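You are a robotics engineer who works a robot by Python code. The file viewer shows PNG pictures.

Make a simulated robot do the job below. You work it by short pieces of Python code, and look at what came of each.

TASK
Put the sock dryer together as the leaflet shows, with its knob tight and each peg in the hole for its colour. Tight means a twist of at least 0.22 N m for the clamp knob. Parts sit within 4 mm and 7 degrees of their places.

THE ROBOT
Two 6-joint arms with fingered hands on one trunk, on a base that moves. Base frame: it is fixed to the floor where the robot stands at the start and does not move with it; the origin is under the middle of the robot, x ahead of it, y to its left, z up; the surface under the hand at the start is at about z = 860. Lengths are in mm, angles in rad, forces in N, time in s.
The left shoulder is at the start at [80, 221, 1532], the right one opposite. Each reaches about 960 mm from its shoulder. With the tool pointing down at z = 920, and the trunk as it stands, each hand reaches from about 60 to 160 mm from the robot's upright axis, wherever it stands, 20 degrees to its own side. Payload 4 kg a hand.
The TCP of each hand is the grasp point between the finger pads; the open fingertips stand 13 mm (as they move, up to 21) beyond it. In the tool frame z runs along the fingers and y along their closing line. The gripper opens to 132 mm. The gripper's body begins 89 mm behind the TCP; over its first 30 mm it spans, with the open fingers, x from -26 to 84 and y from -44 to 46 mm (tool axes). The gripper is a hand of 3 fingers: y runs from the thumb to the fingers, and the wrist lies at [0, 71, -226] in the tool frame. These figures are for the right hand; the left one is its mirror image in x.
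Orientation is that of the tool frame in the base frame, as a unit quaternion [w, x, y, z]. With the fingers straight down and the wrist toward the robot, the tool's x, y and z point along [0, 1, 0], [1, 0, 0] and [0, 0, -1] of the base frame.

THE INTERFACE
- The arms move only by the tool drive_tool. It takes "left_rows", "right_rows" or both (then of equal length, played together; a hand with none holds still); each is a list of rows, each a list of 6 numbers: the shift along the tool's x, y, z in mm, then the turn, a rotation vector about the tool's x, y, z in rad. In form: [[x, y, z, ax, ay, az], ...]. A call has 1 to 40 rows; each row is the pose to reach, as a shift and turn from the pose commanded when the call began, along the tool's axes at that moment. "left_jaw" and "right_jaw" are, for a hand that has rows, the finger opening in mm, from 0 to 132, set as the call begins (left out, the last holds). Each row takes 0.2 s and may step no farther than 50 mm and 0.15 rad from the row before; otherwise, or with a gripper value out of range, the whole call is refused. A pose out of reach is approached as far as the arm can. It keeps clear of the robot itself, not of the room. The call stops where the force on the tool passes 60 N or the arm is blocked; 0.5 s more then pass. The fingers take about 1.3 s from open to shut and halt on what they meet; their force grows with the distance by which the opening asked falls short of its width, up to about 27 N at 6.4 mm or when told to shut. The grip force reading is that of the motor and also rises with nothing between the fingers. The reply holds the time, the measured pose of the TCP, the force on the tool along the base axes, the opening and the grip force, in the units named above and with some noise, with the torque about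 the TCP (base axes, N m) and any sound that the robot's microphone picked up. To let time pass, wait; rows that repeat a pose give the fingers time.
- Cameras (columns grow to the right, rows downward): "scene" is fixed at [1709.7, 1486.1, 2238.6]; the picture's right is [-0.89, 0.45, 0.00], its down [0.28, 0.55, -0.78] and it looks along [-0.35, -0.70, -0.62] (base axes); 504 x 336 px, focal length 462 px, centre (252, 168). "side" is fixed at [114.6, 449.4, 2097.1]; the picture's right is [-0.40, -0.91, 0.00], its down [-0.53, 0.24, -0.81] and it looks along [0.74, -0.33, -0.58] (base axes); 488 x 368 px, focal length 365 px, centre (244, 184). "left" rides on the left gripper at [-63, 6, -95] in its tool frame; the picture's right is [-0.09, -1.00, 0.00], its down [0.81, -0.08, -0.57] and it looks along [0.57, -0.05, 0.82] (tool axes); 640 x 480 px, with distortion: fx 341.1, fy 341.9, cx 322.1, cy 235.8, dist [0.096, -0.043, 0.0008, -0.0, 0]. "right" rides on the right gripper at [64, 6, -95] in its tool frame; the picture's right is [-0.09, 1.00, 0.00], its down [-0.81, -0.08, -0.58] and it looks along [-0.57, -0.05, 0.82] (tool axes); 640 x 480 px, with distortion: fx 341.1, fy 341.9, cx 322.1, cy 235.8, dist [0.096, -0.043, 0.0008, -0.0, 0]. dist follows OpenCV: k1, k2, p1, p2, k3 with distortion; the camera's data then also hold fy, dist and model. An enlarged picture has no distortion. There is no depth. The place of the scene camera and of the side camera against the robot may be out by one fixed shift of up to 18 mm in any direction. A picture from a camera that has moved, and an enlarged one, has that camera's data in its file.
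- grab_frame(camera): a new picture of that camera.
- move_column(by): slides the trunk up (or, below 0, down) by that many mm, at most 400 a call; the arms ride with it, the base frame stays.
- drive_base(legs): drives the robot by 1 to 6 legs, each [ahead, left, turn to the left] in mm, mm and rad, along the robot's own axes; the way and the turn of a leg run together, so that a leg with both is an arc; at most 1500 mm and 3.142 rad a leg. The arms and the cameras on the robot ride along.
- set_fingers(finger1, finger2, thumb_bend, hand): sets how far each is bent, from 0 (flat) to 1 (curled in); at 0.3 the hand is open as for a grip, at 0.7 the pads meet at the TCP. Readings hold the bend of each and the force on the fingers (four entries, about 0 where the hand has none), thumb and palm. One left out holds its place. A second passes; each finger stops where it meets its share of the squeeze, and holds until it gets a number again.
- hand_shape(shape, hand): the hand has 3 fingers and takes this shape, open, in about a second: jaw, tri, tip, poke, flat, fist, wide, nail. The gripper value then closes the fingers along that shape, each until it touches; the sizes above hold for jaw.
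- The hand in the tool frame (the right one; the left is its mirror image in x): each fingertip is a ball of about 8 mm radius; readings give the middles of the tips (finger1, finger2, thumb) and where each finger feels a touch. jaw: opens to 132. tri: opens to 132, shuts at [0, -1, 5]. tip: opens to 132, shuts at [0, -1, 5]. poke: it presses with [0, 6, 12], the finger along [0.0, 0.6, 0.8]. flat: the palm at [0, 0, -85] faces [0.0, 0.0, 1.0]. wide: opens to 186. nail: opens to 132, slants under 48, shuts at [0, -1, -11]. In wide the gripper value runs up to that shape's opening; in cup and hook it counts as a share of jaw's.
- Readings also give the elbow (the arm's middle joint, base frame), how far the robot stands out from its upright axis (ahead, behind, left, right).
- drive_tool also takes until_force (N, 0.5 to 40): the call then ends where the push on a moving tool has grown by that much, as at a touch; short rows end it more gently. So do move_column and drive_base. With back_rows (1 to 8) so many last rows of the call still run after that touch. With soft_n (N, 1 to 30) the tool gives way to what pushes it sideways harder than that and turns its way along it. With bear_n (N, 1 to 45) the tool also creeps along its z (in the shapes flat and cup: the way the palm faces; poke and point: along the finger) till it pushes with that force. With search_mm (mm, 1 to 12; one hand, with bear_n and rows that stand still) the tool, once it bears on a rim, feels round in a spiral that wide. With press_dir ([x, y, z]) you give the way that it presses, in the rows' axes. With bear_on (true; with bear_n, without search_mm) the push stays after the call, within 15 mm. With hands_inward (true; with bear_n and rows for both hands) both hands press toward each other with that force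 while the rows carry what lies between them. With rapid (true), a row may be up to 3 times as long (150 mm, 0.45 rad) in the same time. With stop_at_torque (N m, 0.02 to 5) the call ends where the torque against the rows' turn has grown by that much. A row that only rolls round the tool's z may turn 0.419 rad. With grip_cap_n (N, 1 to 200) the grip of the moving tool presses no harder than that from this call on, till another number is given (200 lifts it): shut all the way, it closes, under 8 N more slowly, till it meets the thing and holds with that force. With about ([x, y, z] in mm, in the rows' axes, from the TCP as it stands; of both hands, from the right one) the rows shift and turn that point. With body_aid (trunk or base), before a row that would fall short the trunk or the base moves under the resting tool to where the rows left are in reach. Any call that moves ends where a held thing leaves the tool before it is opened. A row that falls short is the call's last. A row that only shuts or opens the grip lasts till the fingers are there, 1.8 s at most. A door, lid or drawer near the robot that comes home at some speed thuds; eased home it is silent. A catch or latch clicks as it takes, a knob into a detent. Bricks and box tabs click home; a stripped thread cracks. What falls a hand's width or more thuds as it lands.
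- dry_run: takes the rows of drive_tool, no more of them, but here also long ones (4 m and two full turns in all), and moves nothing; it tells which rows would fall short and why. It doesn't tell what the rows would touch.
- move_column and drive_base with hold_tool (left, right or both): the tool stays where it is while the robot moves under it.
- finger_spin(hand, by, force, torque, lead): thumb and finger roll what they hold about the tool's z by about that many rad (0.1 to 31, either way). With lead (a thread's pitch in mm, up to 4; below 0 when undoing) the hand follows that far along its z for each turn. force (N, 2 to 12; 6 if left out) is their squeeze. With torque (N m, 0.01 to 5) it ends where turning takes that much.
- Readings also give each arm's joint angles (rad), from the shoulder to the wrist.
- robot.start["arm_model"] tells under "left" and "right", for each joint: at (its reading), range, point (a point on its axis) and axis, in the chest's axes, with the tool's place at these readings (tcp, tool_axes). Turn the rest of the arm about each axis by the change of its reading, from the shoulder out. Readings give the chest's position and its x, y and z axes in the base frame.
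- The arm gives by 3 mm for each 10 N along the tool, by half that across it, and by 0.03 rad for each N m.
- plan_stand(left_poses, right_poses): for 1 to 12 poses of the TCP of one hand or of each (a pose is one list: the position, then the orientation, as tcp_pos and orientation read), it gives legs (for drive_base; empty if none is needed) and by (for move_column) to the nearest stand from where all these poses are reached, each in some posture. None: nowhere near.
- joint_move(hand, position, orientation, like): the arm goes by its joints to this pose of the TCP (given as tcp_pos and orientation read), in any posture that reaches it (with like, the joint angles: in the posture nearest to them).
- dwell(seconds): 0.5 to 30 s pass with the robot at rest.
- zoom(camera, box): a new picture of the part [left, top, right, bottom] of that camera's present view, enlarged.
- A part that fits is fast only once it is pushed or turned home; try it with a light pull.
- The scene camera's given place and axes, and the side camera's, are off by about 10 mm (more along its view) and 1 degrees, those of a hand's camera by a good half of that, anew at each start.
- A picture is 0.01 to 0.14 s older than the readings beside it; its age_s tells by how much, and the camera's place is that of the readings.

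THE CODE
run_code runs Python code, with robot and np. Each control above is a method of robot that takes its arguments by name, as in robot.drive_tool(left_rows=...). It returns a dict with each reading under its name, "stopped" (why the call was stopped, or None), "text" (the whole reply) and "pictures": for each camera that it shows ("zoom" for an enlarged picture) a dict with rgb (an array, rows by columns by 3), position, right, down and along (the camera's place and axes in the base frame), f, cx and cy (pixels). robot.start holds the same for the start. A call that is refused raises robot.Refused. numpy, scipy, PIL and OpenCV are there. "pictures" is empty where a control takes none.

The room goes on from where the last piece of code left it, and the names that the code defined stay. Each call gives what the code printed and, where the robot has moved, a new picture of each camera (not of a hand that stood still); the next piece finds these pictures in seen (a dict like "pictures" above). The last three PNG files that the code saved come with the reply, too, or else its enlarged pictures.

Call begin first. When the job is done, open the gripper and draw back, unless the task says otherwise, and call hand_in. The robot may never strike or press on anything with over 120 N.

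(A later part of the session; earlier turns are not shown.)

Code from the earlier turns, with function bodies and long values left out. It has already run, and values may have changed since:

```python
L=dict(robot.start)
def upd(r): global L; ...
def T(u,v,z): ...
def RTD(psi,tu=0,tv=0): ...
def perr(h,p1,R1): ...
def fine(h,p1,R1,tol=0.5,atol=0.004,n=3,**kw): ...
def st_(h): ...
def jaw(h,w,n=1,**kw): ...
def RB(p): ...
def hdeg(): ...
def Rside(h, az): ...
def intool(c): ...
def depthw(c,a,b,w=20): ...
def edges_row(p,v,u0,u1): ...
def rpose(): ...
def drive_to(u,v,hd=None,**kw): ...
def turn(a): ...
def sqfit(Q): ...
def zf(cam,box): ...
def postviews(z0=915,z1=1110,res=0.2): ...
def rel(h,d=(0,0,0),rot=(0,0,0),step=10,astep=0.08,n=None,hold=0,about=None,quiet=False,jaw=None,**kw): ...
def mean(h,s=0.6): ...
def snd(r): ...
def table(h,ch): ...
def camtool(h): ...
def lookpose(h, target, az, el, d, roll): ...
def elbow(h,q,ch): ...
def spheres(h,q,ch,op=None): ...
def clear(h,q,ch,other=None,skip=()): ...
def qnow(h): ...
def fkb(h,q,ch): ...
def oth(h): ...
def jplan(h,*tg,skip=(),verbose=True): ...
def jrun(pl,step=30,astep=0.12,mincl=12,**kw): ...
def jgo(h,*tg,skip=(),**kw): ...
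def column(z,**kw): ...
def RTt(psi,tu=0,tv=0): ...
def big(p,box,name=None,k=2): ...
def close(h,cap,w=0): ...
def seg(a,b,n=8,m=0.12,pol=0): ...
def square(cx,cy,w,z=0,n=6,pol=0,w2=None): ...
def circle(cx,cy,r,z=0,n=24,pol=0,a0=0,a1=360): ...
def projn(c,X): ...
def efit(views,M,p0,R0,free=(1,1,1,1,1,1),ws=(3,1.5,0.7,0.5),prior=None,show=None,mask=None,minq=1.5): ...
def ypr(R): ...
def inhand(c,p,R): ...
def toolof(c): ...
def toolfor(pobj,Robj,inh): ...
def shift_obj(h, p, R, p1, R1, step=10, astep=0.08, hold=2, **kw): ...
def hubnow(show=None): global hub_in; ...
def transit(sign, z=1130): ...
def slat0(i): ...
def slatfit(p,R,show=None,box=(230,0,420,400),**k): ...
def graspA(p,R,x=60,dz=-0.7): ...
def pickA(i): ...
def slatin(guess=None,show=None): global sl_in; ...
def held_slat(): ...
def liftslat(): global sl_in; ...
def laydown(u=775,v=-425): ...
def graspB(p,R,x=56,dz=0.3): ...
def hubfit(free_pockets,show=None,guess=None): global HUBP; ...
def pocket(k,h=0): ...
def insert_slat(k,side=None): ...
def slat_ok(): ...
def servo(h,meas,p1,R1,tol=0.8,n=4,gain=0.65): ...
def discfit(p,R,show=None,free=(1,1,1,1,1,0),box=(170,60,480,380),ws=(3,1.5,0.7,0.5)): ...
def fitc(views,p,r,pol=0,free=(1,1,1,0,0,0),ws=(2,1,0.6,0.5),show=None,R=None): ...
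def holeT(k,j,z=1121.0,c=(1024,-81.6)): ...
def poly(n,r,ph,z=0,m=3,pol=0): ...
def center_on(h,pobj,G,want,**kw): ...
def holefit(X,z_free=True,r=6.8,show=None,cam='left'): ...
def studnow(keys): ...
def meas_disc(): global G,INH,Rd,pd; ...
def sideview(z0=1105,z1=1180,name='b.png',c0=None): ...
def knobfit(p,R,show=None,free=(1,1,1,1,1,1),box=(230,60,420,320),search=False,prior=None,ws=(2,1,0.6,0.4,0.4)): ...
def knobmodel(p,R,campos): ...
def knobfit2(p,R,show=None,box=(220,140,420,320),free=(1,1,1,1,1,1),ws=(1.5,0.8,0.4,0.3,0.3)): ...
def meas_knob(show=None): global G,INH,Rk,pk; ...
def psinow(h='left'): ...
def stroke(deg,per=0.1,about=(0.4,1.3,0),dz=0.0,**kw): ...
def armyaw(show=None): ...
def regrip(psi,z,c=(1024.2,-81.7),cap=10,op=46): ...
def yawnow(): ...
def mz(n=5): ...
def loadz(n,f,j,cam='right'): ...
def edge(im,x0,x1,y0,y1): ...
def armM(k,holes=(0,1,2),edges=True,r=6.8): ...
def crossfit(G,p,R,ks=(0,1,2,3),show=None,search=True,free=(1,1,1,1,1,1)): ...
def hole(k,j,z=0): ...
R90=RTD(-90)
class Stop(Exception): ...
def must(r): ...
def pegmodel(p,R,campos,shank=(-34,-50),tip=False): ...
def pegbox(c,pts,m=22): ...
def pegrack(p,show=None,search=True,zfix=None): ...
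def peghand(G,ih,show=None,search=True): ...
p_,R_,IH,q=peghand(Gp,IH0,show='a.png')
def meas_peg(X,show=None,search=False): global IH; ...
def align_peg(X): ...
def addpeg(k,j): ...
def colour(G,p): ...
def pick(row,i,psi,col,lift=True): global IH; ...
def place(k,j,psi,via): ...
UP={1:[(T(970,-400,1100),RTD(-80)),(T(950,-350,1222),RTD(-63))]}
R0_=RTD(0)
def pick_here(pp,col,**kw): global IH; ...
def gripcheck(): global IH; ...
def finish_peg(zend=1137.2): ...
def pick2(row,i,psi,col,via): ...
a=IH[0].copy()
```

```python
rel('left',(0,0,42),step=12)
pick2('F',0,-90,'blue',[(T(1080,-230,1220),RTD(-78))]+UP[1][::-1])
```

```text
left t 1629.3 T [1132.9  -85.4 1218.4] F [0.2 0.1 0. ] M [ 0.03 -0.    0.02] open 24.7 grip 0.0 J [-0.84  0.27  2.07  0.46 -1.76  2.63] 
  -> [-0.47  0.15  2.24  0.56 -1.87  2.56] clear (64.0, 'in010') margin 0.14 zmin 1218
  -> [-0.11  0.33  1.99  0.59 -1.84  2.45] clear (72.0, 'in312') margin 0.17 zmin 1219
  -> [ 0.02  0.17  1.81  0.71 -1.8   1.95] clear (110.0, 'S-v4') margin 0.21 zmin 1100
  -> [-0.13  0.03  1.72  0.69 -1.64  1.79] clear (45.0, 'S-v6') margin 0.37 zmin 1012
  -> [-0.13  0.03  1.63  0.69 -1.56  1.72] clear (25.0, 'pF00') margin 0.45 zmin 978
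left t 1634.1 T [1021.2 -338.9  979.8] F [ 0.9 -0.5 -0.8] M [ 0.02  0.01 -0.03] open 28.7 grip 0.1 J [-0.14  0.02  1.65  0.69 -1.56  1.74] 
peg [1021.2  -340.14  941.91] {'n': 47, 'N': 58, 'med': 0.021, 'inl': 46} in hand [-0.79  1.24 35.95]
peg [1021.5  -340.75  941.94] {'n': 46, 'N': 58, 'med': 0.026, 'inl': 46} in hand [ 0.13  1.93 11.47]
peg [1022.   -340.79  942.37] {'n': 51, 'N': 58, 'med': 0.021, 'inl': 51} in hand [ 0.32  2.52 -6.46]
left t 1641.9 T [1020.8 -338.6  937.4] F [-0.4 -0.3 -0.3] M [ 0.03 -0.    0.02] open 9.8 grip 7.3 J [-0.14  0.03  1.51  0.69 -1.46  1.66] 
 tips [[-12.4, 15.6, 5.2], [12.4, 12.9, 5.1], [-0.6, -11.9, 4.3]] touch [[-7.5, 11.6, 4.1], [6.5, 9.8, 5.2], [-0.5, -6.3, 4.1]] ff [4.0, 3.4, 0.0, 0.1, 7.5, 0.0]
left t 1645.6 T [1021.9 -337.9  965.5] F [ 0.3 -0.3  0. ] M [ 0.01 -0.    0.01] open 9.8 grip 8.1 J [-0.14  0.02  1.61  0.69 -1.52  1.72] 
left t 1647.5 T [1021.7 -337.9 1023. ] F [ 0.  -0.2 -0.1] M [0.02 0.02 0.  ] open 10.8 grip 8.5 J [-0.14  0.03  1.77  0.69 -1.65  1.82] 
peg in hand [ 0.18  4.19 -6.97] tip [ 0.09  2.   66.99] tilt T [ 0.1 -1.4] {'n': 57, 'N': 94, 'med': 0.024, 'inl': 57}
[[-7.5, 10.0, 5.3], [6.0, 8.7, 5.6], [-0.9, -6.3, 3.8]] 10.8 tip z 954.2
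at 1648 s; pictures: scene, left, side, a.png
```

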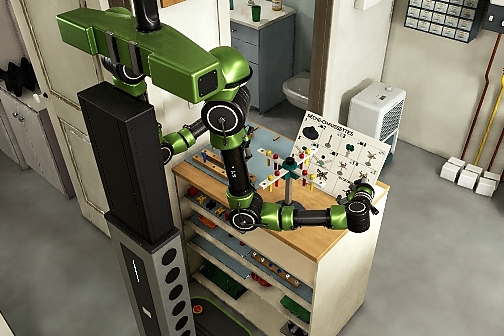

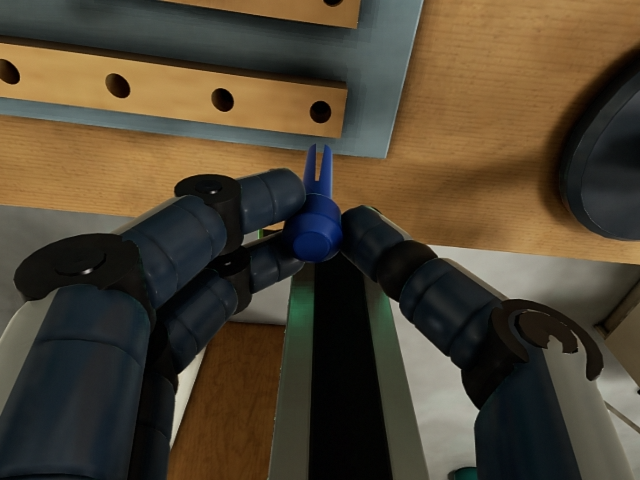

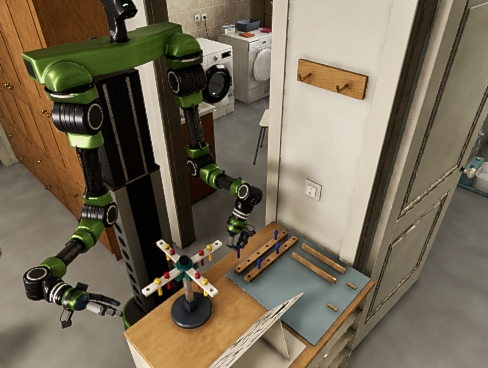

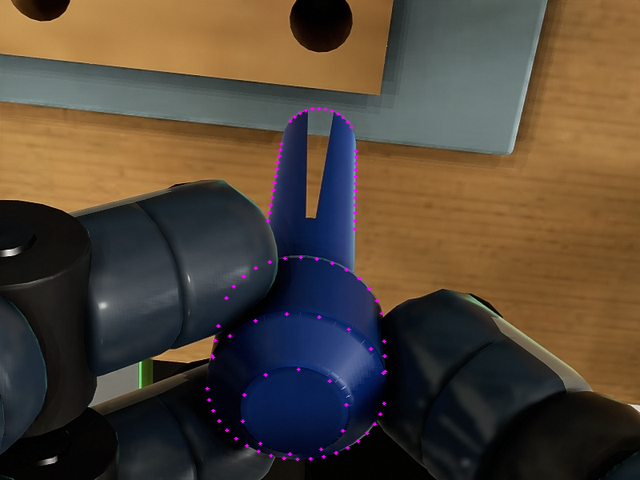

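```python
place(0,2,-90,UP[1]+[(T(1085,-230,1222),RTD(-78))])
```

```text
-> [ 0.02  0.17  1.81  0.71 -1.79  1.95] clear (38.0, 'S-v6') margin 0.21 zmin 1023
  -> [-0.11  0.32  1.99  0.59 -1.84  2.45] clear (90.0, 'pN114') margin 0.17 zmin 1100
  -> [-0.48  0.15  2.25  0.55 -1.87  2.57] clear (32.0, 'S-v14') margin 0.14 zmin 1221
  -> [-0.9   0.23  2.14  0.42 -1.77  2.69] clear (17.0, 'in0114') margin 0.24 zmin 1221
  -> [-0.9   0.2   2.13  0.42 -1.74  2.67] clear (16.0, 'S+u14') margin 0.27 zmin 1209
left t 1657.4 T [1173.   -85.7 1208.2] F [-0.1  0.2  0.1] M [ 0.02  0.   -0.01] open 10.4 grip 5.5 J [-0.91  0.2   2.14  0.41 -1.74  2.68] 
peg in hand [-2.12  4.51 -5.87] tip [-2.11  1.12 68.06] tilt T [-0.  -2.4] {'n': 58, 'N': 94, 'med': 0.03, 'inl': 58}
   hole [1170.4  -88.8 1121.8] {'n': 23, 'N': 24, 'med': 0.022, 'inl': 23} tip-hole [ 0.51  1.79 16.3 ]
left t 1659.1 T [1171.7  -85.5 1204.7] F [ 0.1 -0.5 -1.3] M [ 0.02 -0.01 -0.01] open 10.4 grip 6.0 J [-0.93  0.22  2.11  0.38 -1.76  2.68] 
peg in hand [-2.06  4.5  -5.81] tip [-2.11  1.1  68.11] tilt T [-0.1 -0. ] {'n': 71, 'N': 94, 'med': 0.031, 'inl': 71}
   hole [1170.8  -89.7 1121.8] {'n': 20, 'N': 24, 'med': 0.031, 'inl': 20} tip-hole [-0.37  0.07 12.69]
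peg in hand [-2.05  4.51 -5.79] tip [-2.11  1.1  68.13] tilt T [-0.  -0.1] {'n': 67, 'N': 94, 'med': 0.029, 'inl': 67}
   hole [1170.9  -90.1 1121.8] {'n': 22, 'N': 24, 'med': 0.031, 'inl': 21} tip-hole [ 0.05 -0.87  5.38]
left t 1664.5 T [1172.3  -86.  1180.3] F [-0.4  0.7  0. ] M [-0.01  0.    0.  ] open 10.4 grip 5.6 J [-0.93  0.18  2.08  0.38 -1.7   2.66] 
left t 1668.5 T [1172.4  -85.3 1138.7] F [0.5 0.7 0.7] M [ 0.03 -0.    0.03] open 10.4 grip 5.1 J [-0.93  0.12  2.01  0.38 -1.59  2.61] 
left t 1671.8 T [1174.1  -84.9 1178.8] F [ 0.2  0.7 -1. ] M [-0.02 -0.01  0.01] open 26.3 grip 0.0 J [-0.93  0.18  2.07  0.38 -1.69  2.65] 
peg [1171.81  -89.22 1137.65] {'n': 46, 'N': 58, 'med': 0.035, 'inl': 46} in hand [-2.58  2.67 39.11]
placed 0 2 blue top 1137.7
at 1672 s; pictures: scene, left, side, a.png, b.png
```

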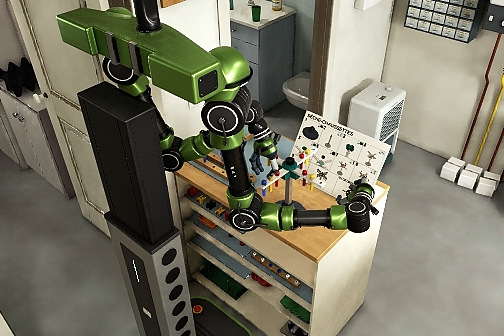

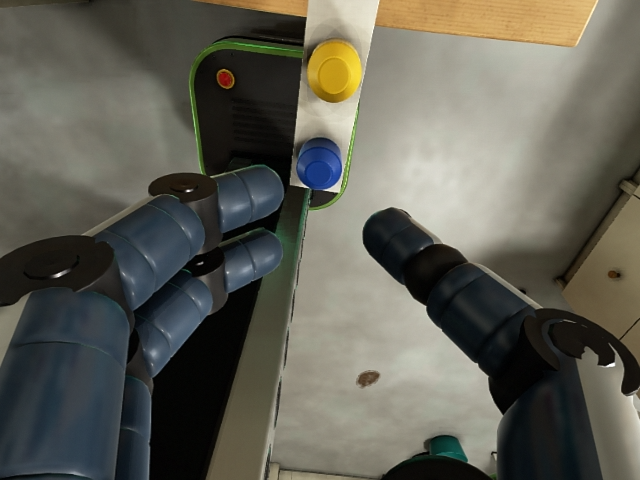

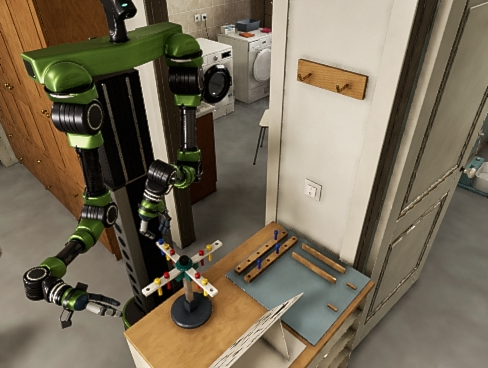

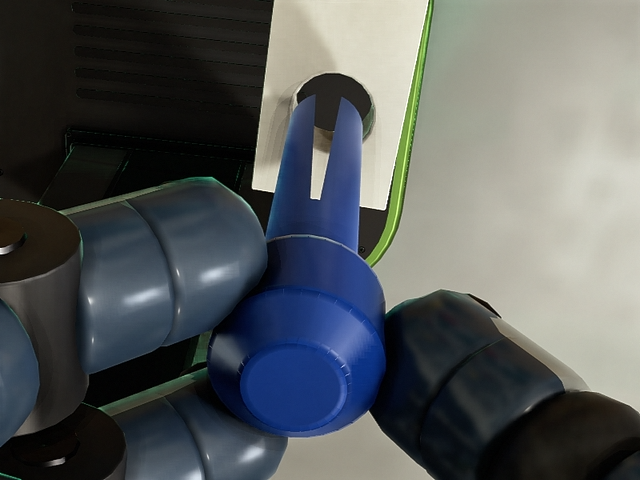

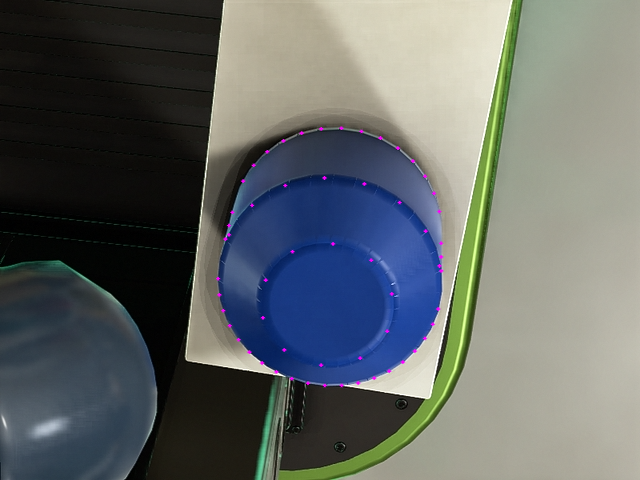

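```python
_close=close if '_close' not in globals() else _close
def close(h,cap,w=0):
    for n in range(3):
        _close(h,cap,w); f=np.array(L[h+'_fingertips'])
        if cap>8.5 or abs(f[0,1]-f[1,1])<1.8 or n==2: break
        print('uneven, closing again'); upd(robot.drive_tool(**{h+'_rows':[[0]*6]*2,h+'_jaw':24}))
WANT=np.array([0.25,2.0,-6.7])
rel('left',(0,0,42),step=12)
pick2('N',1,-90,'blue',[(T(1085,-230,1220),RTD(-78))]+UP[1][::-1])
```

```text
left t 1673.7 T [1172.7  -84.1 1218.9] F [ 0.4 -0.4 -0.3] M [ 0.01 -0.    0.  ] open 26.3 grip 0.1 J [-0.93  0.25  2.12  0.39 -1.8   2.7 ] 
  -> [-0.47  0.15  2.25  0.55 -1.86  2.56] clear (64.0, 'in012') margin 0.14 zmin 1218
  -> [-0.11  0.33  1.99  0.59 -1.84  2.45] clear (72.0, 'in312') margin 0.17 zmin 1219
  -> [ 0.02  0.17  1.81  0.71 -1.79  1.95] clear (109.0, 'S-v4') margin 0.21 zmin 1100
  -> [ 0.02  0.19  1.53  0.71 -1.7   1.65] clear (58.0, 'pN10') margin 0.31 zmin 1012
  -> [ 0.02  0.19  1.43  0.7  -1.63  1.59] clear (25.0, 'pN10') margin 0.38 zmin 978
left t 1678.7 T [ 961.6 -401.8  979.5] F [ 0.2  0.1 -0.2] M [-0.02 -0.01  0.  ] open 30.1 grip 0.0 J [ 0.02  0.18  1.46  0.7  -1.64  1.6 ] 
peg [ 961.57 -401.12  941.76] {'n': 50, 'N': 58, 'med': 0.017, 'inl': 50} in hand [-0.87 -1.01 36.68]
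peg [ 960.72 -400.99  941.2 ] {'n': 49, 'N': 58, 'med': 0.015, 'inl': 49} in hand [ 0.13  3.24 10.28]
peg [ 961.35 -401.    942.45] {'n': 49, 'N': 58, 'med': 0.02, 'inl': 49} in hand [ 0.51  1.56 -5.5 ]
peg [ 961.06 -400.49  942.13] {'n': 55, 'N': 58, 'med': 0.021, 'inl': 55} in hand [-0.08  2.35 -6.49]
left t 1688.1 T [ 960.3 -398.8  938.2] F [-1.2  0.2 -0.6] M [ 0.02 -0.04 -0.02] open 8.8 grip 7.9 J [ 0.02  0.19  1.32  0.7  -1.53  1.52] 
 tips [[-12.3, 13.6, 5.9], [11.8, 13.6, 4.8], [-0.5, -12.5, 4.4]] touch [[-8.0, 9.5, 6.7], [7.0, 9.9, 5.1], [1.4, -6.6, 4.7]] ff [4.9, 2.6, 0.1, 0.0, 7.4, 0.0]
left t 1691.6 T [ 959.6 -399.6  966.3] F [0.8 0.3 0.2] M [-0.03  0.03 -0.01] open 9.0 grip 7.7 J [ 0.02  0.18  1.41  0.7  -1.6   1.57] 
left t 1693.8 T [ 959.7 -397.4 1022.6] F [-0.5  0.1 -1. ] M [ 0.   -0.02 -0.01] open 9.6 grip 5.7 J [ 0.02  0.18  1.58  0.71 -1.72  1.68] 
peg in hand [-0.03  3.41 -6.82] tip [ 1.61  3.32 67.17] tilt T [-1.3 -0.3] {'n': 51, 'N': 94, 'med': 0.01, 'inl': 51}
[[-8.0, 8.7, 4.6], [6.1, 8.1, 4.6], [1.4, -7.4, 4.1]] 10.1 tip z 953.4
at 1694 s; pictures: scene, left, side, a.png
```

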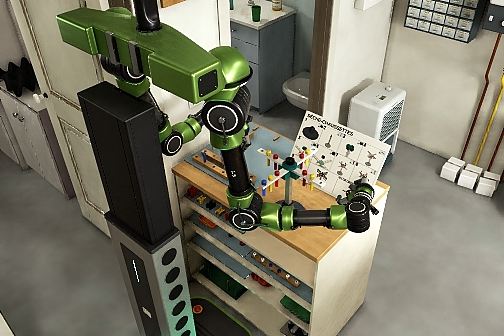

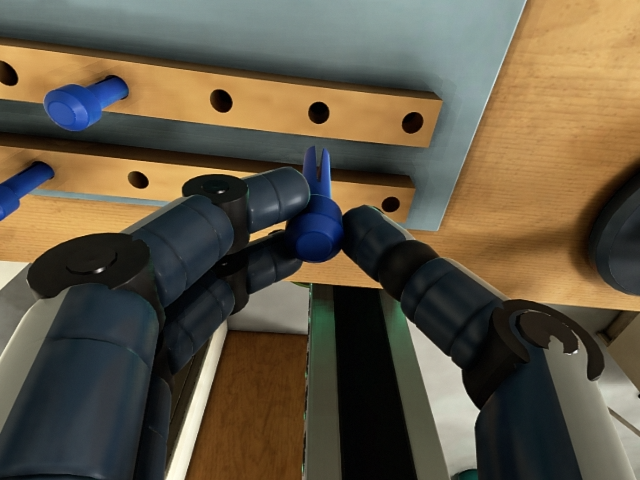

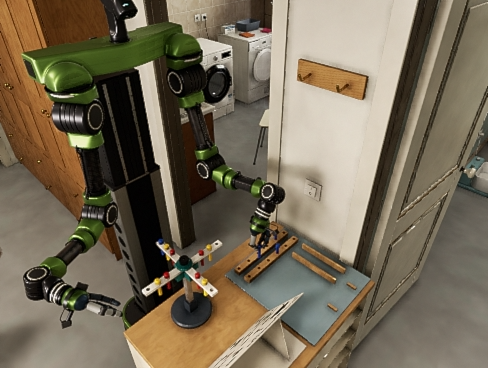

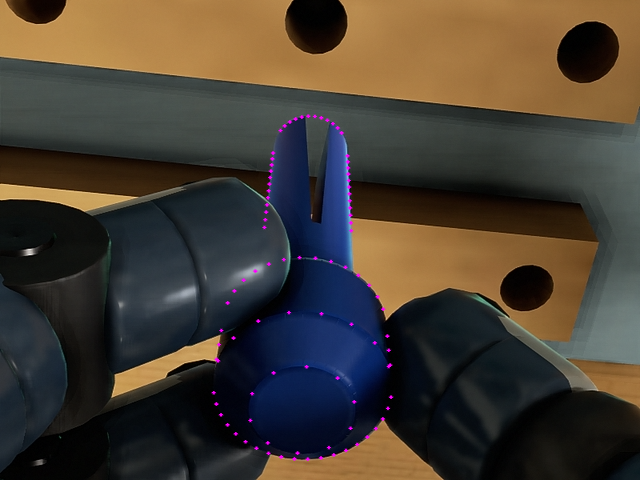

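```python
place(2,2,-90,[(T(950,-390,1100),RTD(-80)),UP[1][1],(T(890,-200,1225),RTD(-80))])
```

```text
-> [-0.    0.22  1.75  0.7  -1.77  1.96] clear (63.0, 'rackN14') margin 0.24 zmin 1023
  -> [-0.11  0.33  1.99  0.59 -1.84  2.46] clear (111.0, 'S-v6') margin 0.17 zmin 1100
  -> [-0.36  0.58  1.57  0.6  -1.72  2.33] clear (101.0, 'S-v14') margin 0.28 zmin 1221
  -> [-0.54  0.78  1.21  0.59 -1.58  2.23] clear (25.0, 'in2114') margin 0.43 zmin 1221
  -> [-0.54  0.76  1.19  0.59 -1.56  2.22] clear (14.0, 'S-u14') margin 0.45 zmin 1209
left t 1701.7 T [ 880.3  -74.  1210.4] F [-0.3  0.8  0.6] M [-0.04 -0.01  0.  ] open 8.9 grip 5.7 J [-0.54  0.75  1.23  0.58 -1.57  2.23] 
peg in hand [ 0.52  4.15 -6.69] tip [-0.17  2.4  67.29] tilt T [ 0.4 -1.3] {'n': 60, 'N': 94, 'med': 0.032, 'inl': 60}
   hole [ 879.2  -75.1 1121.8] {'n': 19, 'N': 24, 'med': 0.059, 'inl': 19} tip-hole [ 2.18 -0.92 18.84]
peg in hand [ 0.51  4.1  -6.7 ] tip [-0.2   2.52 67.28] tilt T [ 0.4 -1.2] {'n': 49, 'N': 94, 'med': 0.031, 'inl': 49}
   hole [ 879.4  -75.6 1121.8] {'n': 20, 'N': 24, 'med': 0.014, 'inl': 19} tip-hole [-0.48 -0.84  5.72]
left t 1707.6 T [ 880.7  -73.2 1183.5] F [-0.4  0.6 -0.1] M [-0.03  0.    0.  ] open 8.1 grip 5.7 J [-0.54  0.74  1.18  0.58 -1.52  2.2 ] 
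left t 1712.3 T [ 878.9  -74.6 1136.1] F [-0.3  0.9  0.7] M [-0.03  0.02  0.03] open 8.2 grip 6.9 J [-0.54  0.71  1.08  0.59 -1.42  2.13] stopped in row 20 (left hand): the force on the tool changed by as much as was asked; the commanded pose now lies on the row's line, as far along as the tool got
left t 1715.5 T [ 879.7  -74.  1178.5] F [-0.2  0.5  0. ] M [ 0.    0.03 -0.04] open 24.8 grip 0.0 J [-0.54  0.73  1.16  0.59 -1.5   2.19] 
peg [ 880.1   -75.98 1138.61] {'n': 50, 'N': 58, 'med': 0.025, 'inl': 50} in hand [ 0.56  2.44 37.34]
placed 2 2 blue top 1138.6
at 1716 s; pictures: scene, left, side, a.png, b.png
```

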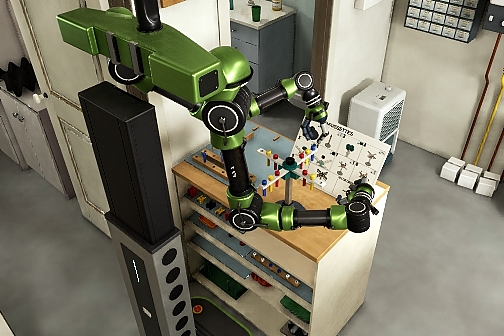

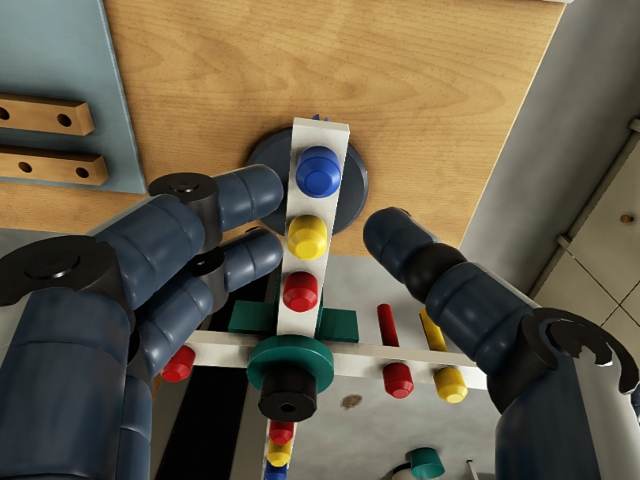

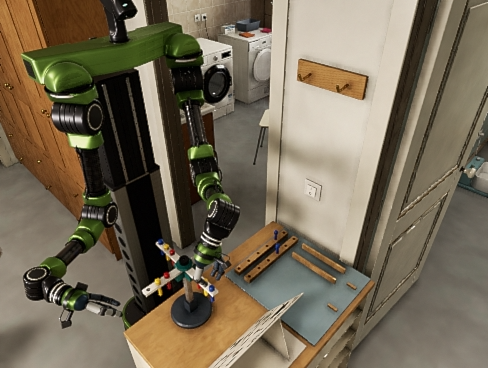

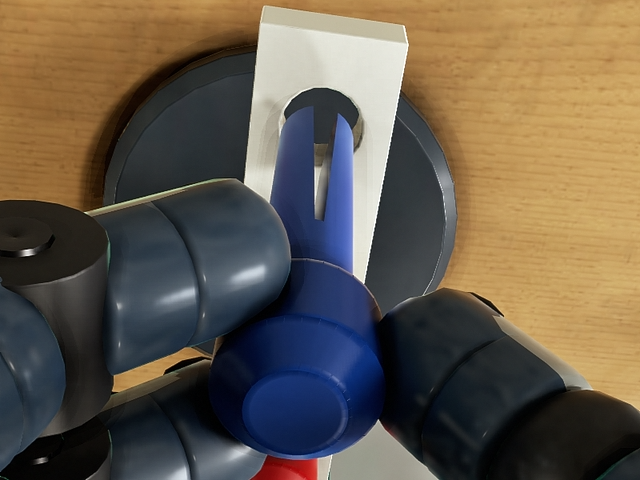

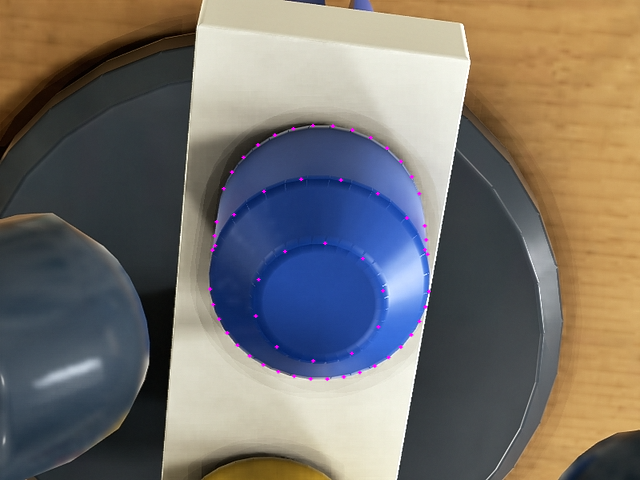

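```python
rel('left',(0,0,45),step=12)
must(jgo('left',(T(890,-200,1225),RTD(-80)),*UP[1][::-1],(T(930,-450,1060),R90)))
must(jgo('left',(T(930,-480,1060),RTD(75))))
pick2('N',3,88,'blue',[])
```

```text
left t 1717.3 T [ 879.7  -73.7 1223.1] F [0.1 0.6 0.2] M [ 0.01 -0.    0.02] open 24.8 grip 0.0 J [-0.54  0.77  1.23  0.58 -1.59  2.25] 
  -> [-0.36  0.58  1.58  0.6  -1.73  2.33] clear (69.0, 'in221') margin 0.28 zmin 1223
  -> [-0.11  0.32  2.    0.59 -1.84  2.45] clear (114.0, 'in222') margin 0.17 zmin 1221
  -> [ 0.02  0.17  1.82  0.71 -1.8   1.96] clear (110.0, 'S-v4') margin 0.21 zmin 1100
  -> [ 0.12  0.29  1.53  0.72 -1.85  1.64] clear (110.0, 'S-v6') margin 0.16 zmin 1060
left t 1721.3 T [ 927.9 -452.4 1057.7] F [0.2 0.9 0.5] M [-0.01  0.03  0.  ] open 24.8 grip 0.1 J [ 0.12  0.28  1.54  0.72 -1.84  1.64] 
  -> [-0.11  0.24  1.6  -0.69 -1.68 -1.86] clear (108.0, 'pN30') margin 0.33 zmin 1054
left t 1734.4 T [ 931.9 -481.8 1061.4] F [ 0.2 -0.1  0.6] M [-0.01  0.    0.01] open 24.8 grip 0.0 J [-0.1   0.22  1.63 -0.69 -1.68 -1.87] 
  -> [-0.02  0.19  1.53 -0.7  -1.68 -1.68] clear (58.0, 'pN31') margin 0.33 zmin 1012
  -> [-0.02  0.19  1.43 -0.7  -1.6  -1.62] clear (25.0, 'pN31') margin 0.41 zmin 978
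left t 1736.1 T [ 957.3 -525.1  978.1] F [ 0.9 -0.8  0.3] M [ 0.   -0.02 -0.03] open 30.5 grip 0.1 J [-0.02  0.18  1.44 -0.7  -1.6  -1.63] 
peg [ 958.42 -520.03  942.28] {'n': 43, 'N': 58, 'med': 0.019, 'inl': 43} in hand [-1.4   6.05 33.92]
peg [ 958.63 -520.31  942.34] {'n': 47, 'N': 58, 'med': 0.016, 'inl': 47} in hand [ 0.67  0.33 11.72]
peg [ 958.07 -521.26  942.36] {'n': 52, 'N': 58, 'med': 0.018, 'inl': 52} in hand [-0.88  1.23 -5.66]
left t 1744.3 T [ 957.9 -521.6  938.4] F [0.3 0.1 0. ] M [ 0.01 -0.   -0.01] open 10.1 grip 6.8 J [-0.03  0.2   1.31 -0.7  -1.52 -1.55] 
 tips [[-12.0, 12.9, 6.6], [11.8, 9.6, 5.2], [-0.2, -15.0, 3.7]] touch [[-8.0, 8.4, 6.1], [6.2, 7.1, 5.7], [-0.4, -8.2, 4.0]] ff [4.7, 1.9, 0.1, 0.0, 6.3, 0.0]
uneven, closing again
left t 1747.7 T [ 957.9 -521.6  938.4] F [-0.1 -0.4  0.5] M [ 0.01  0.01 -0.01] open 10.9 grip 5.4 J [-0.03  0.19  1.31 -0.7  -1.52 -1.55] 
 tips [[-11.8, 13.3, 4.9], [12.2, 13.5, 4.6], [-0.2, -13.5, 4.2]] touch [[-7.0, 10.1, 5.4], [5.0, 9.9, 4.6], [0.1, -5.6, 3.7]] ff [3.7, 2.1, 0.1, 0.0, 5.5, 0.0]
left t 1751.2 T [ 958.5 -519.7  967. ] F [-0.3 -1.2  0.4] M [ 0.    0.01 -0.04] open 10.9 grip 5.5 J [-0.03  0.18  1.42 -0.7  -1.59 -1.6 ] 
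left t 1753.1 T [ 958.6 -521.4 1022.7] F [ 0.6 -0.4 -0.3] M [-0.    0.02 -0.02] open 10.9 grip 5.3 J [-0.03  0.18  1.58 -0.71 -1.71 -1.71] 
peg in hand [-0.23  3.9  -6.15] tip [ 1.08  0.75 67.77] tilt T [0.7 2.5] {'n': 59, 'N': 94, 'med': 0.03, 'inl': 59}
[[-7.2, 10.0, 5.1], [6.1, 8.9, 5.4], [0.3, -6.5, 4.0]] 11.0 tip z 953.8
at 1754 s; pictures: scene, left, side, a.png
```

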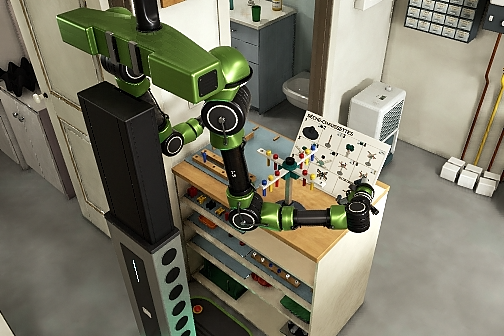

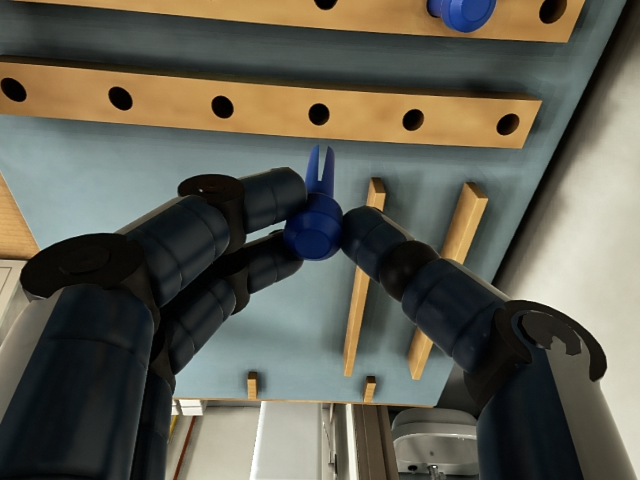

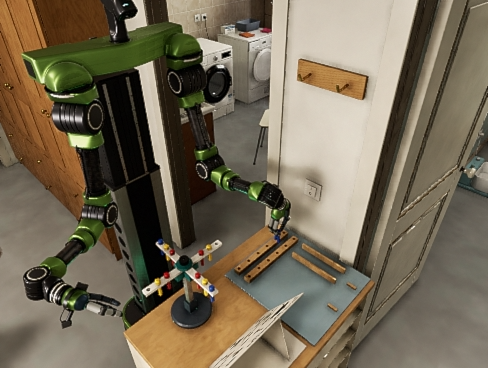

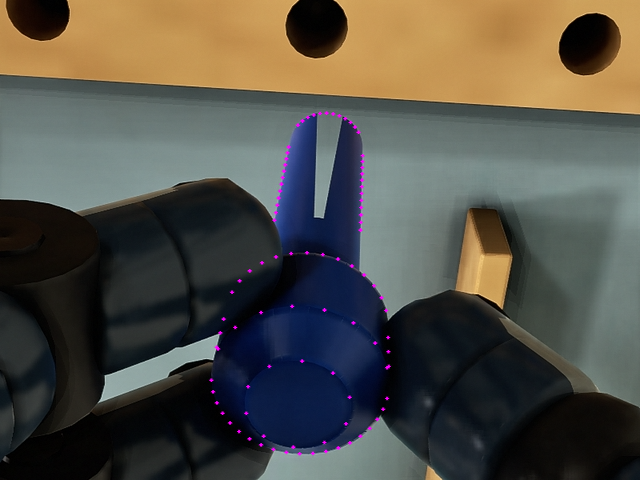

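```python
place(1,2,0,UP[-1]+[(T(950,-200,1230),R0_),(T(960,0,1230),R0_)])
```

```text
-> [-0.16  0.13  1.87 -0.58 -1.59 -2.25] clear (63.0, 'rackN14') margin 0.42 zmin 1023
  -> [-0.31  0.25  2.12 -0.28 -1.72 -2.83] clear (113.0, 'S-v14') margin 0.17 zmin 1100
  -> [-0.59  0.42  1.87 -0.36 -1.67 -2.71] clear (59.0, 'in3114') margin 0.29 zmin 1225
  -> [-0.88  0.73  1.32 -0.51 -1.56 -2.39] clear (17.0, 'in2014') margin 0.45 zmin 1226
  -> [-1.04  0.75  1.25 -0.58 -1.59 -2.24] clear (17.0, 'in1114') margin 0.42 zmin 1220
  -> [-1.04  0.74  1.23 -0.58 -1.57 -2.23] clear (13.0, 'S+v14') margin 0.44 zmin 1208
left t 1766.1 T [1027.7   63.8 1209.5] F [0.1 0.2 0.2] M [ 0.01  0.04 -0.01] open 11.0 grip 5.9 J [-1.04  0.74  1.26 -0.58 -1.59 -2.23] 
peg in hand [ 0.34  3.82 -5.65] tip [ 1.5   0.81 68.28] tilt T [ 2.  -0.9] {'n': 60, 'N': 94, 'med': 0.021, 'inl': 59}
   hole [1029.3   64.3 1121.8] {'n': 21, 'N': 24, 'med': 0.025, 'inl': 21} tip-hole [-0.4   0.82 17.46]
left t 1767.7 T [1027.1   64.  1204.4] F [ 0.7  0.3 -0.1] M [ 0.01  0.03 -0.01] open 9.7 grip 5.3 J [-1.03  0.76  1.2  -0.56 -1.59 -2.23] 
peg in hand [-0.31  3.01 -5.9 ] tip [ 2.08  3.24 68.06] tilt T [-2.6 -0.8] {'n': 55, 'N': 94, 'med': 0.02, 'inl': 55}
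   hole [1029.9   64.2 1121.8] {'n': 21, 'N': 24, 'med': 0.021, 'inl': 21} tip-hole [ 2.39  0.73 12.06]
peg in hand [ 0.3   3.4  -5.85] tip [ 1.81  1.65 68.11] tilt T [-1.  -0.1] {'n': 54, 'N': 94, 'med': 0.018, 'inl': 54}
   hole [1029.5   64.1 1121.8] {'n': 23, 'N': 24, 'med': 0.033, 'inl': 22} tip-hole [-1.33  1.27  4.69]
peg in hand [ 0.13  3.41 -5.98] tip [ 1.79  1.67 67.98] tilt T [-1.  -0.2] {'n': 54, 'N': 94, 'med': 0.018, 'inl': 54}
   hole [1028.4   64.3 1121.8] {'n': 17, 'N': 24, 'med': 0.058, 'inl': 15} tip-hole [-0.7   0.23  5.21]
left t 1774.6 T [1026.2   62.6 1183.4] F [ 0.2  0.9 -0.4] M [-0.03 -0.02  0.  ] open 10.6 grip 7.9 J [-1.03  0.74  1.16 -0.56 -1.55 -2.21] 
left t 1778.8 T [1024.3   62.  1135.3] F [ 0.1 -0.2  0.1] M [-0.   -0.01 -0.01] open 10.6 grip 8.0 J [-1.03  0.72  1.08 -0.56 -1.45 -2.15] 
left t 1781.8 T [1025.5   63.  1177.1] F [ 0.5 -0.9  0.3] M [-0.05 -0.02 -0.01] open 25.9 grip 0.1 J [-1.03  0.74  1.16 -0.56 -1.54 -2.2 ] 
peg [1027.58   63.51 1138.14] {'n': 46, 'N': 58, 'med': 0.02, 'inl': 46} in hand [ 1.62  1.38 37.16]
placed 1 2 blue top 1138.1
at 1782 s; pictures: scene, left, side, a.png, b.png
```

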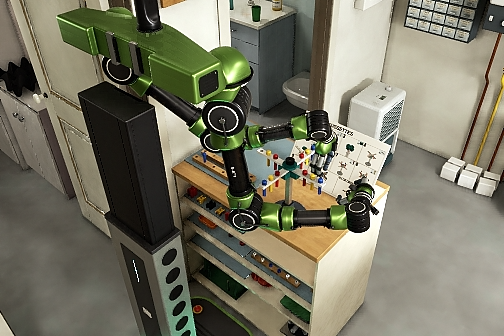

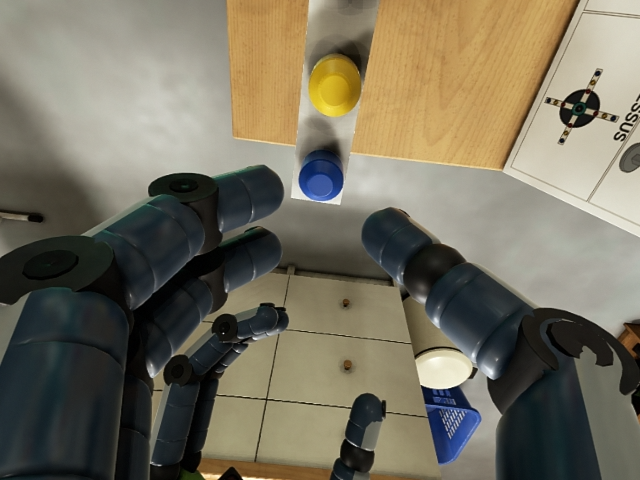

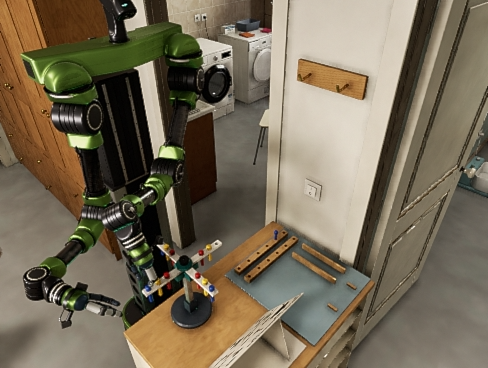

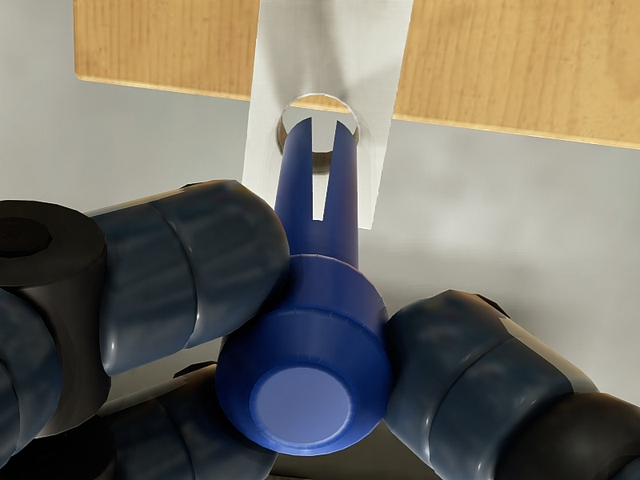

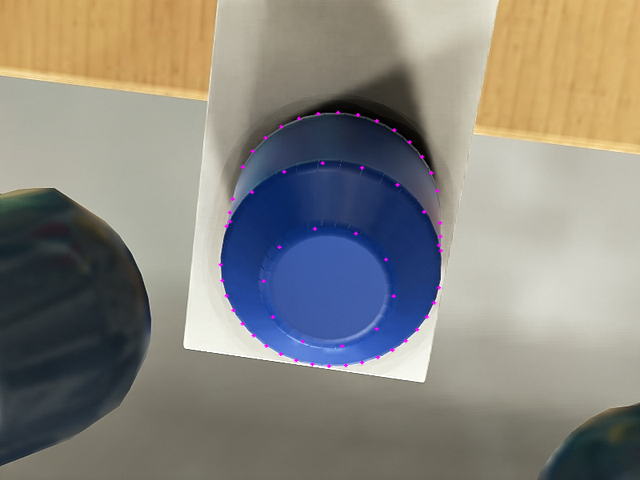

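```python
rel('left',(0,0,45),step=12)
pick2('F',4,85,'blue',[(T(960,0,1228),R0_),(T(950,-200,1228),R0_)]+UP[-1][::-1])
```

```text
left t 1783.5 T [1025.9   63.  1221.7] F [-0.5 -0.5 -0.2] M [ 0.01 -0.01  0.  ] open 25.9 grip 0.0 J [-1.03  0.78  1.22 -0.56 -1.62 -2.26] 
  -> [-0.88  0.71  1.34 -0.51 -1.56 -2.39] clear (67.0, 'in120') margin 0.44 zmin 1220
  -> [-0.58  0.41  1.87 -0.36 -1.67 -2.71] clear (64.0, 'knob1') margin 0.29 zmin 1224
  -> [-0.3   0.25  2.12 -0.28 -1.72 -2.84] clear (83.0, 'in310') margin 0.17 zmin 1225
  -> [-0.15  0.12  1.87 -0.58 -1.58 -2.25] clear (123.0, 'S-v0') margin 0.42 zmin 1100
  -> [ 0.14  0.02  1.73 -0.68 -1.57 -1.86] clear (58.0, 'pF41') margin 0.43 zmin 1012
  -> [ 0.14  0.02  1.64 -0.68 -1.5  -1.8 ] clear (25.0, 'pF41') margin 0.51 zmin 978
left t 1790.4 T [1014.2 -583.   977. ] F [ 0.3  0.3 -0.1] M [ 0.02 -0.01  0.05] open 29.6 grip 0.1 J [ 0.13  0.02  1.64 -0.68 -1.49 -1.8 ] 
peg [1017.45 -580.44  942.38] {'n': 47, 'N': 58, 'med': 0.03, 'inl': 47} in hand [-3.26  3.81 32.84]
peg [1017.54 -581.88  942.21] {'n': 47, 'N': 58, 'med': 0.021, 'inl': 47} in hand [-0.54  1.63 12.68]
peg [1017.51 -580.58  942.04] {'n': 50, 'N': 58, 'med': 0.023, 'inl': 50} in hand [ 0.18  1.27 -7.3 ]
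left t 1798.4 T [1018.  -581.5  937.1] F [0.2 0.8 0.1] M [0.01 0.02 0.02] open 11.0 grip 7.9 J [ 0.13  0.02  1.53 -0.68 -1.4  -1.72] 
 tips [[-12.6, 13.9, 5.4], [12.1, 13.3, 4.5], [0.4, -13.2, 4.5]] touch [[-6.5, 9.1, 5.4], [6.8, 8.6, 5.1], [0.1, -6.5, 4.3]] ff [3.2, 3.8, 0.1, 0.1, 7.3, 0.0]
left t 1801.9 T [1018.8 -579.9  966.3] F [-0.1 -0.3  0.2] M [ 0.05 -0.02 -0.01] open 10.2 grip 8.3 J [ 0.13  0.01  1.62 -0.68 -1.47 -1.78] 
left t 1803.9 T [1017.8 -581.5 1025.9] F [0.6 0.9 0.4] M [ 0.02 -0.04 -0.03] open 10.2 grip 8.3 J [ 0.13  0.01  1.79 -0.67 -1.61 -1.89] 
peg in hand [ 0.29  3.75 -8.16] tip [-0.63  1.85 65.81] tilt T [-0.4  1.4] {'n': 61, 'N': 94, 'med': 0.016, 'inl': 61}
[[-8.2, 9.6, 4.9], [6.5, 9.0, 5.0], [0.8, -6.8, 3.5]] 10.2 tip z 958.2
at 1804 s; pictures: scene, left, side, a.png
```

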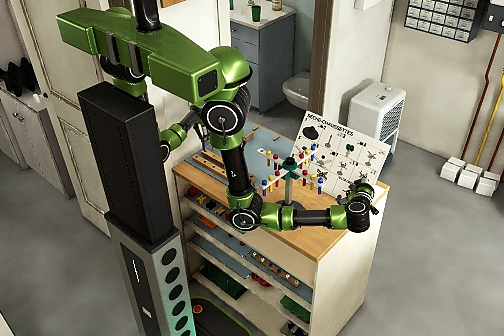

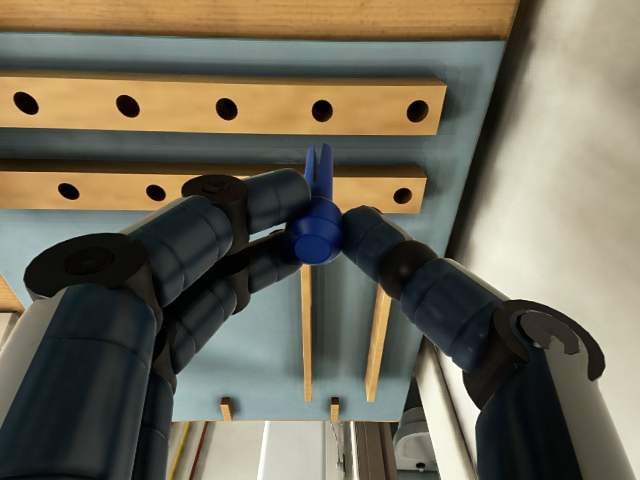

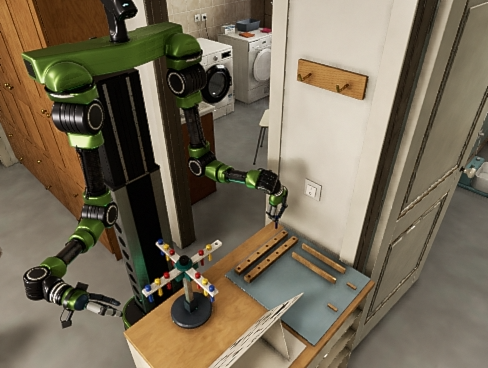

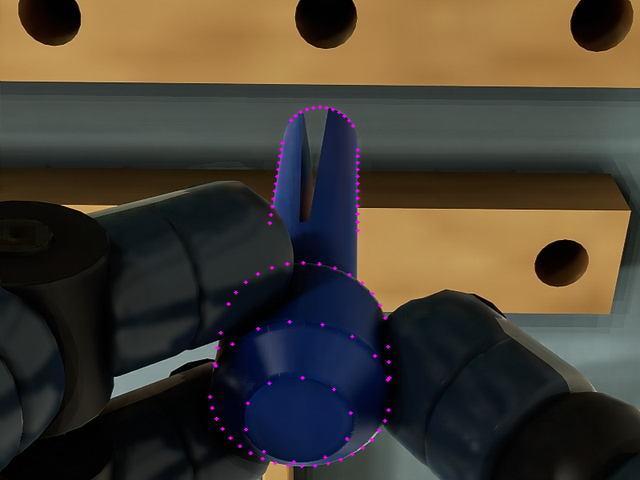

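```python
place(3,2,0,[(T(1005,-540,1045),RTD(75))]+UP[-1]+[(T(1000,-270,1225),RTD(3))])
```

```text
-> [ 0.03  0.03  1.82 -0.66 -1.61 -1.97] clear (60.0, 'switch6') margin 0.4 zmin 1026
  -> [-0.16  0.12  1.87 -0.58 -1.59 -2.25] clear (85.0, 'rackF14') margin 0.42 zmin 1045
  -> [-0.31  0.25  2.12 -0.28 -1.72 -2.83] clear (113.0, 'S-v14') margin 0.17 zmin 1100
  -> [-0.52  0.24  2.13 -0.36 -1.75 -2.75] clear (40.0, 'S-v14') margin 0.25 zmin 1225
  -> [-0.63  0.25  2.11 -0.39 -1.75 -2.71] clear (26.0, 'in3114') margin 0.26 zmin 1221
  -> [-0.63  0.23  2.09 -0.39 -1.72 -2.7 ] clear (16.0, 'S-v14') margin 0.29 zmin 1209
left t 1811.8 T [1018.7 -228.  1208. ] F [ 0.3 -0.8 -0.9] M [-0.02 -0.01  0.03] open 10.3 grip 7.7 J [-0.63  0.22  2.1  -0.39 -1.72 -2.69] 
peg in hand [ 1.14  4.43 -6.8 ] tip [-0.06 -0.66 67.02] tilt T [3.7 1. ] {'n': 52, 'N': 94, 'med': 0.015, 'inl': 51}
   hole [1019.1 -226.4 1121.8] {'n': 20, 'N': 24, 'med': 0.032, 'inl': 20} tip-hole [-2.07 -1.14 16.97]
left t 1813.7 T [1016.5 -228.  1202.5] F [0.1 0.3 0. ] M [ 0.03 -0.   -0.01] open 12.0 grip 7.7 J [-0.6   0.25  2.06 -0.33 -1.75 -2.69] 
peg in hand [ 0.75  4.22 -7.07] tip [-0.26 -0.13 66.8 ] tilt T [-0.5 -0.2] {'n': 55, 'N': 94, 'med': 0.019, 'inl': 55}
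   hole [1020.  -226.8 1121.8] {'n': 20, 'N': 24, 'med': 0.041, 'inl': 18} tip-hole [ 0.18 -0.53 12.25]
peg in hand [ 0.73  4.2  -7.06] tip [-0.25  0.05 66.82] tilt T [-0.8 -0.2] {'n': 54, 'N': 94, 'med': 0.028, 'inl': 54}
   hole [1019.6 -226.1 1121.8] {'n': 21, 'N': 24, 'med': 0.042, 'inl': 21} tip-hole [1.   1.09 3.29]
peg in hand [ 0.83  4.21 -6.95] tip [-0.22  0.05 66.93] tilt T [-0.7 -0.2] {'n': 53, 'N': 94, 'med': 0.021, 'inl': 53}
   hole [1020.2 -226.3 1121.8] {'n': 22, 'N': 24, 'med': 0.031, 'inl': 22} tip-hole [-0.02  0.1   4.2 ]
left t 1820.4 T [1015.8 -228.  1183.1] F [ 0.   0.6 -0.3] M [0.03 0.01 0.  ] open 10.9 grip 8.4 J [-0.6   0.22  2.04 -0.33 -1.7  -2.68] 
left t 1824.7 T [1014.4 -228.5 1136.5] F [-0.1  0.7  0.5] M [ 0.    0.01 -0.02] open 11.0 grip 8.2 J [-0.6   0.16  1.96 -0.32 -1.57 -2.63] 
left t 1827.9 T [1016.5 -230.1 1176.8] F [-0.   0.2 -0.7] M [-0.    0.02 -0.03] open 26.0 grip 0.0 J [-0.6   0.21  2.03 -0.33 -1.68 -2.67] 
peg [1018.21 -227.39 1138.52] {'n': 45, 'N': 58, 'med': 0.014, 'inl': 45} in hand [ 1.73 -0.4  36.34]
placed 3 2 blue top 1138.5
at 1828 s; pictures: scene, left, side, a.png, b.png
```

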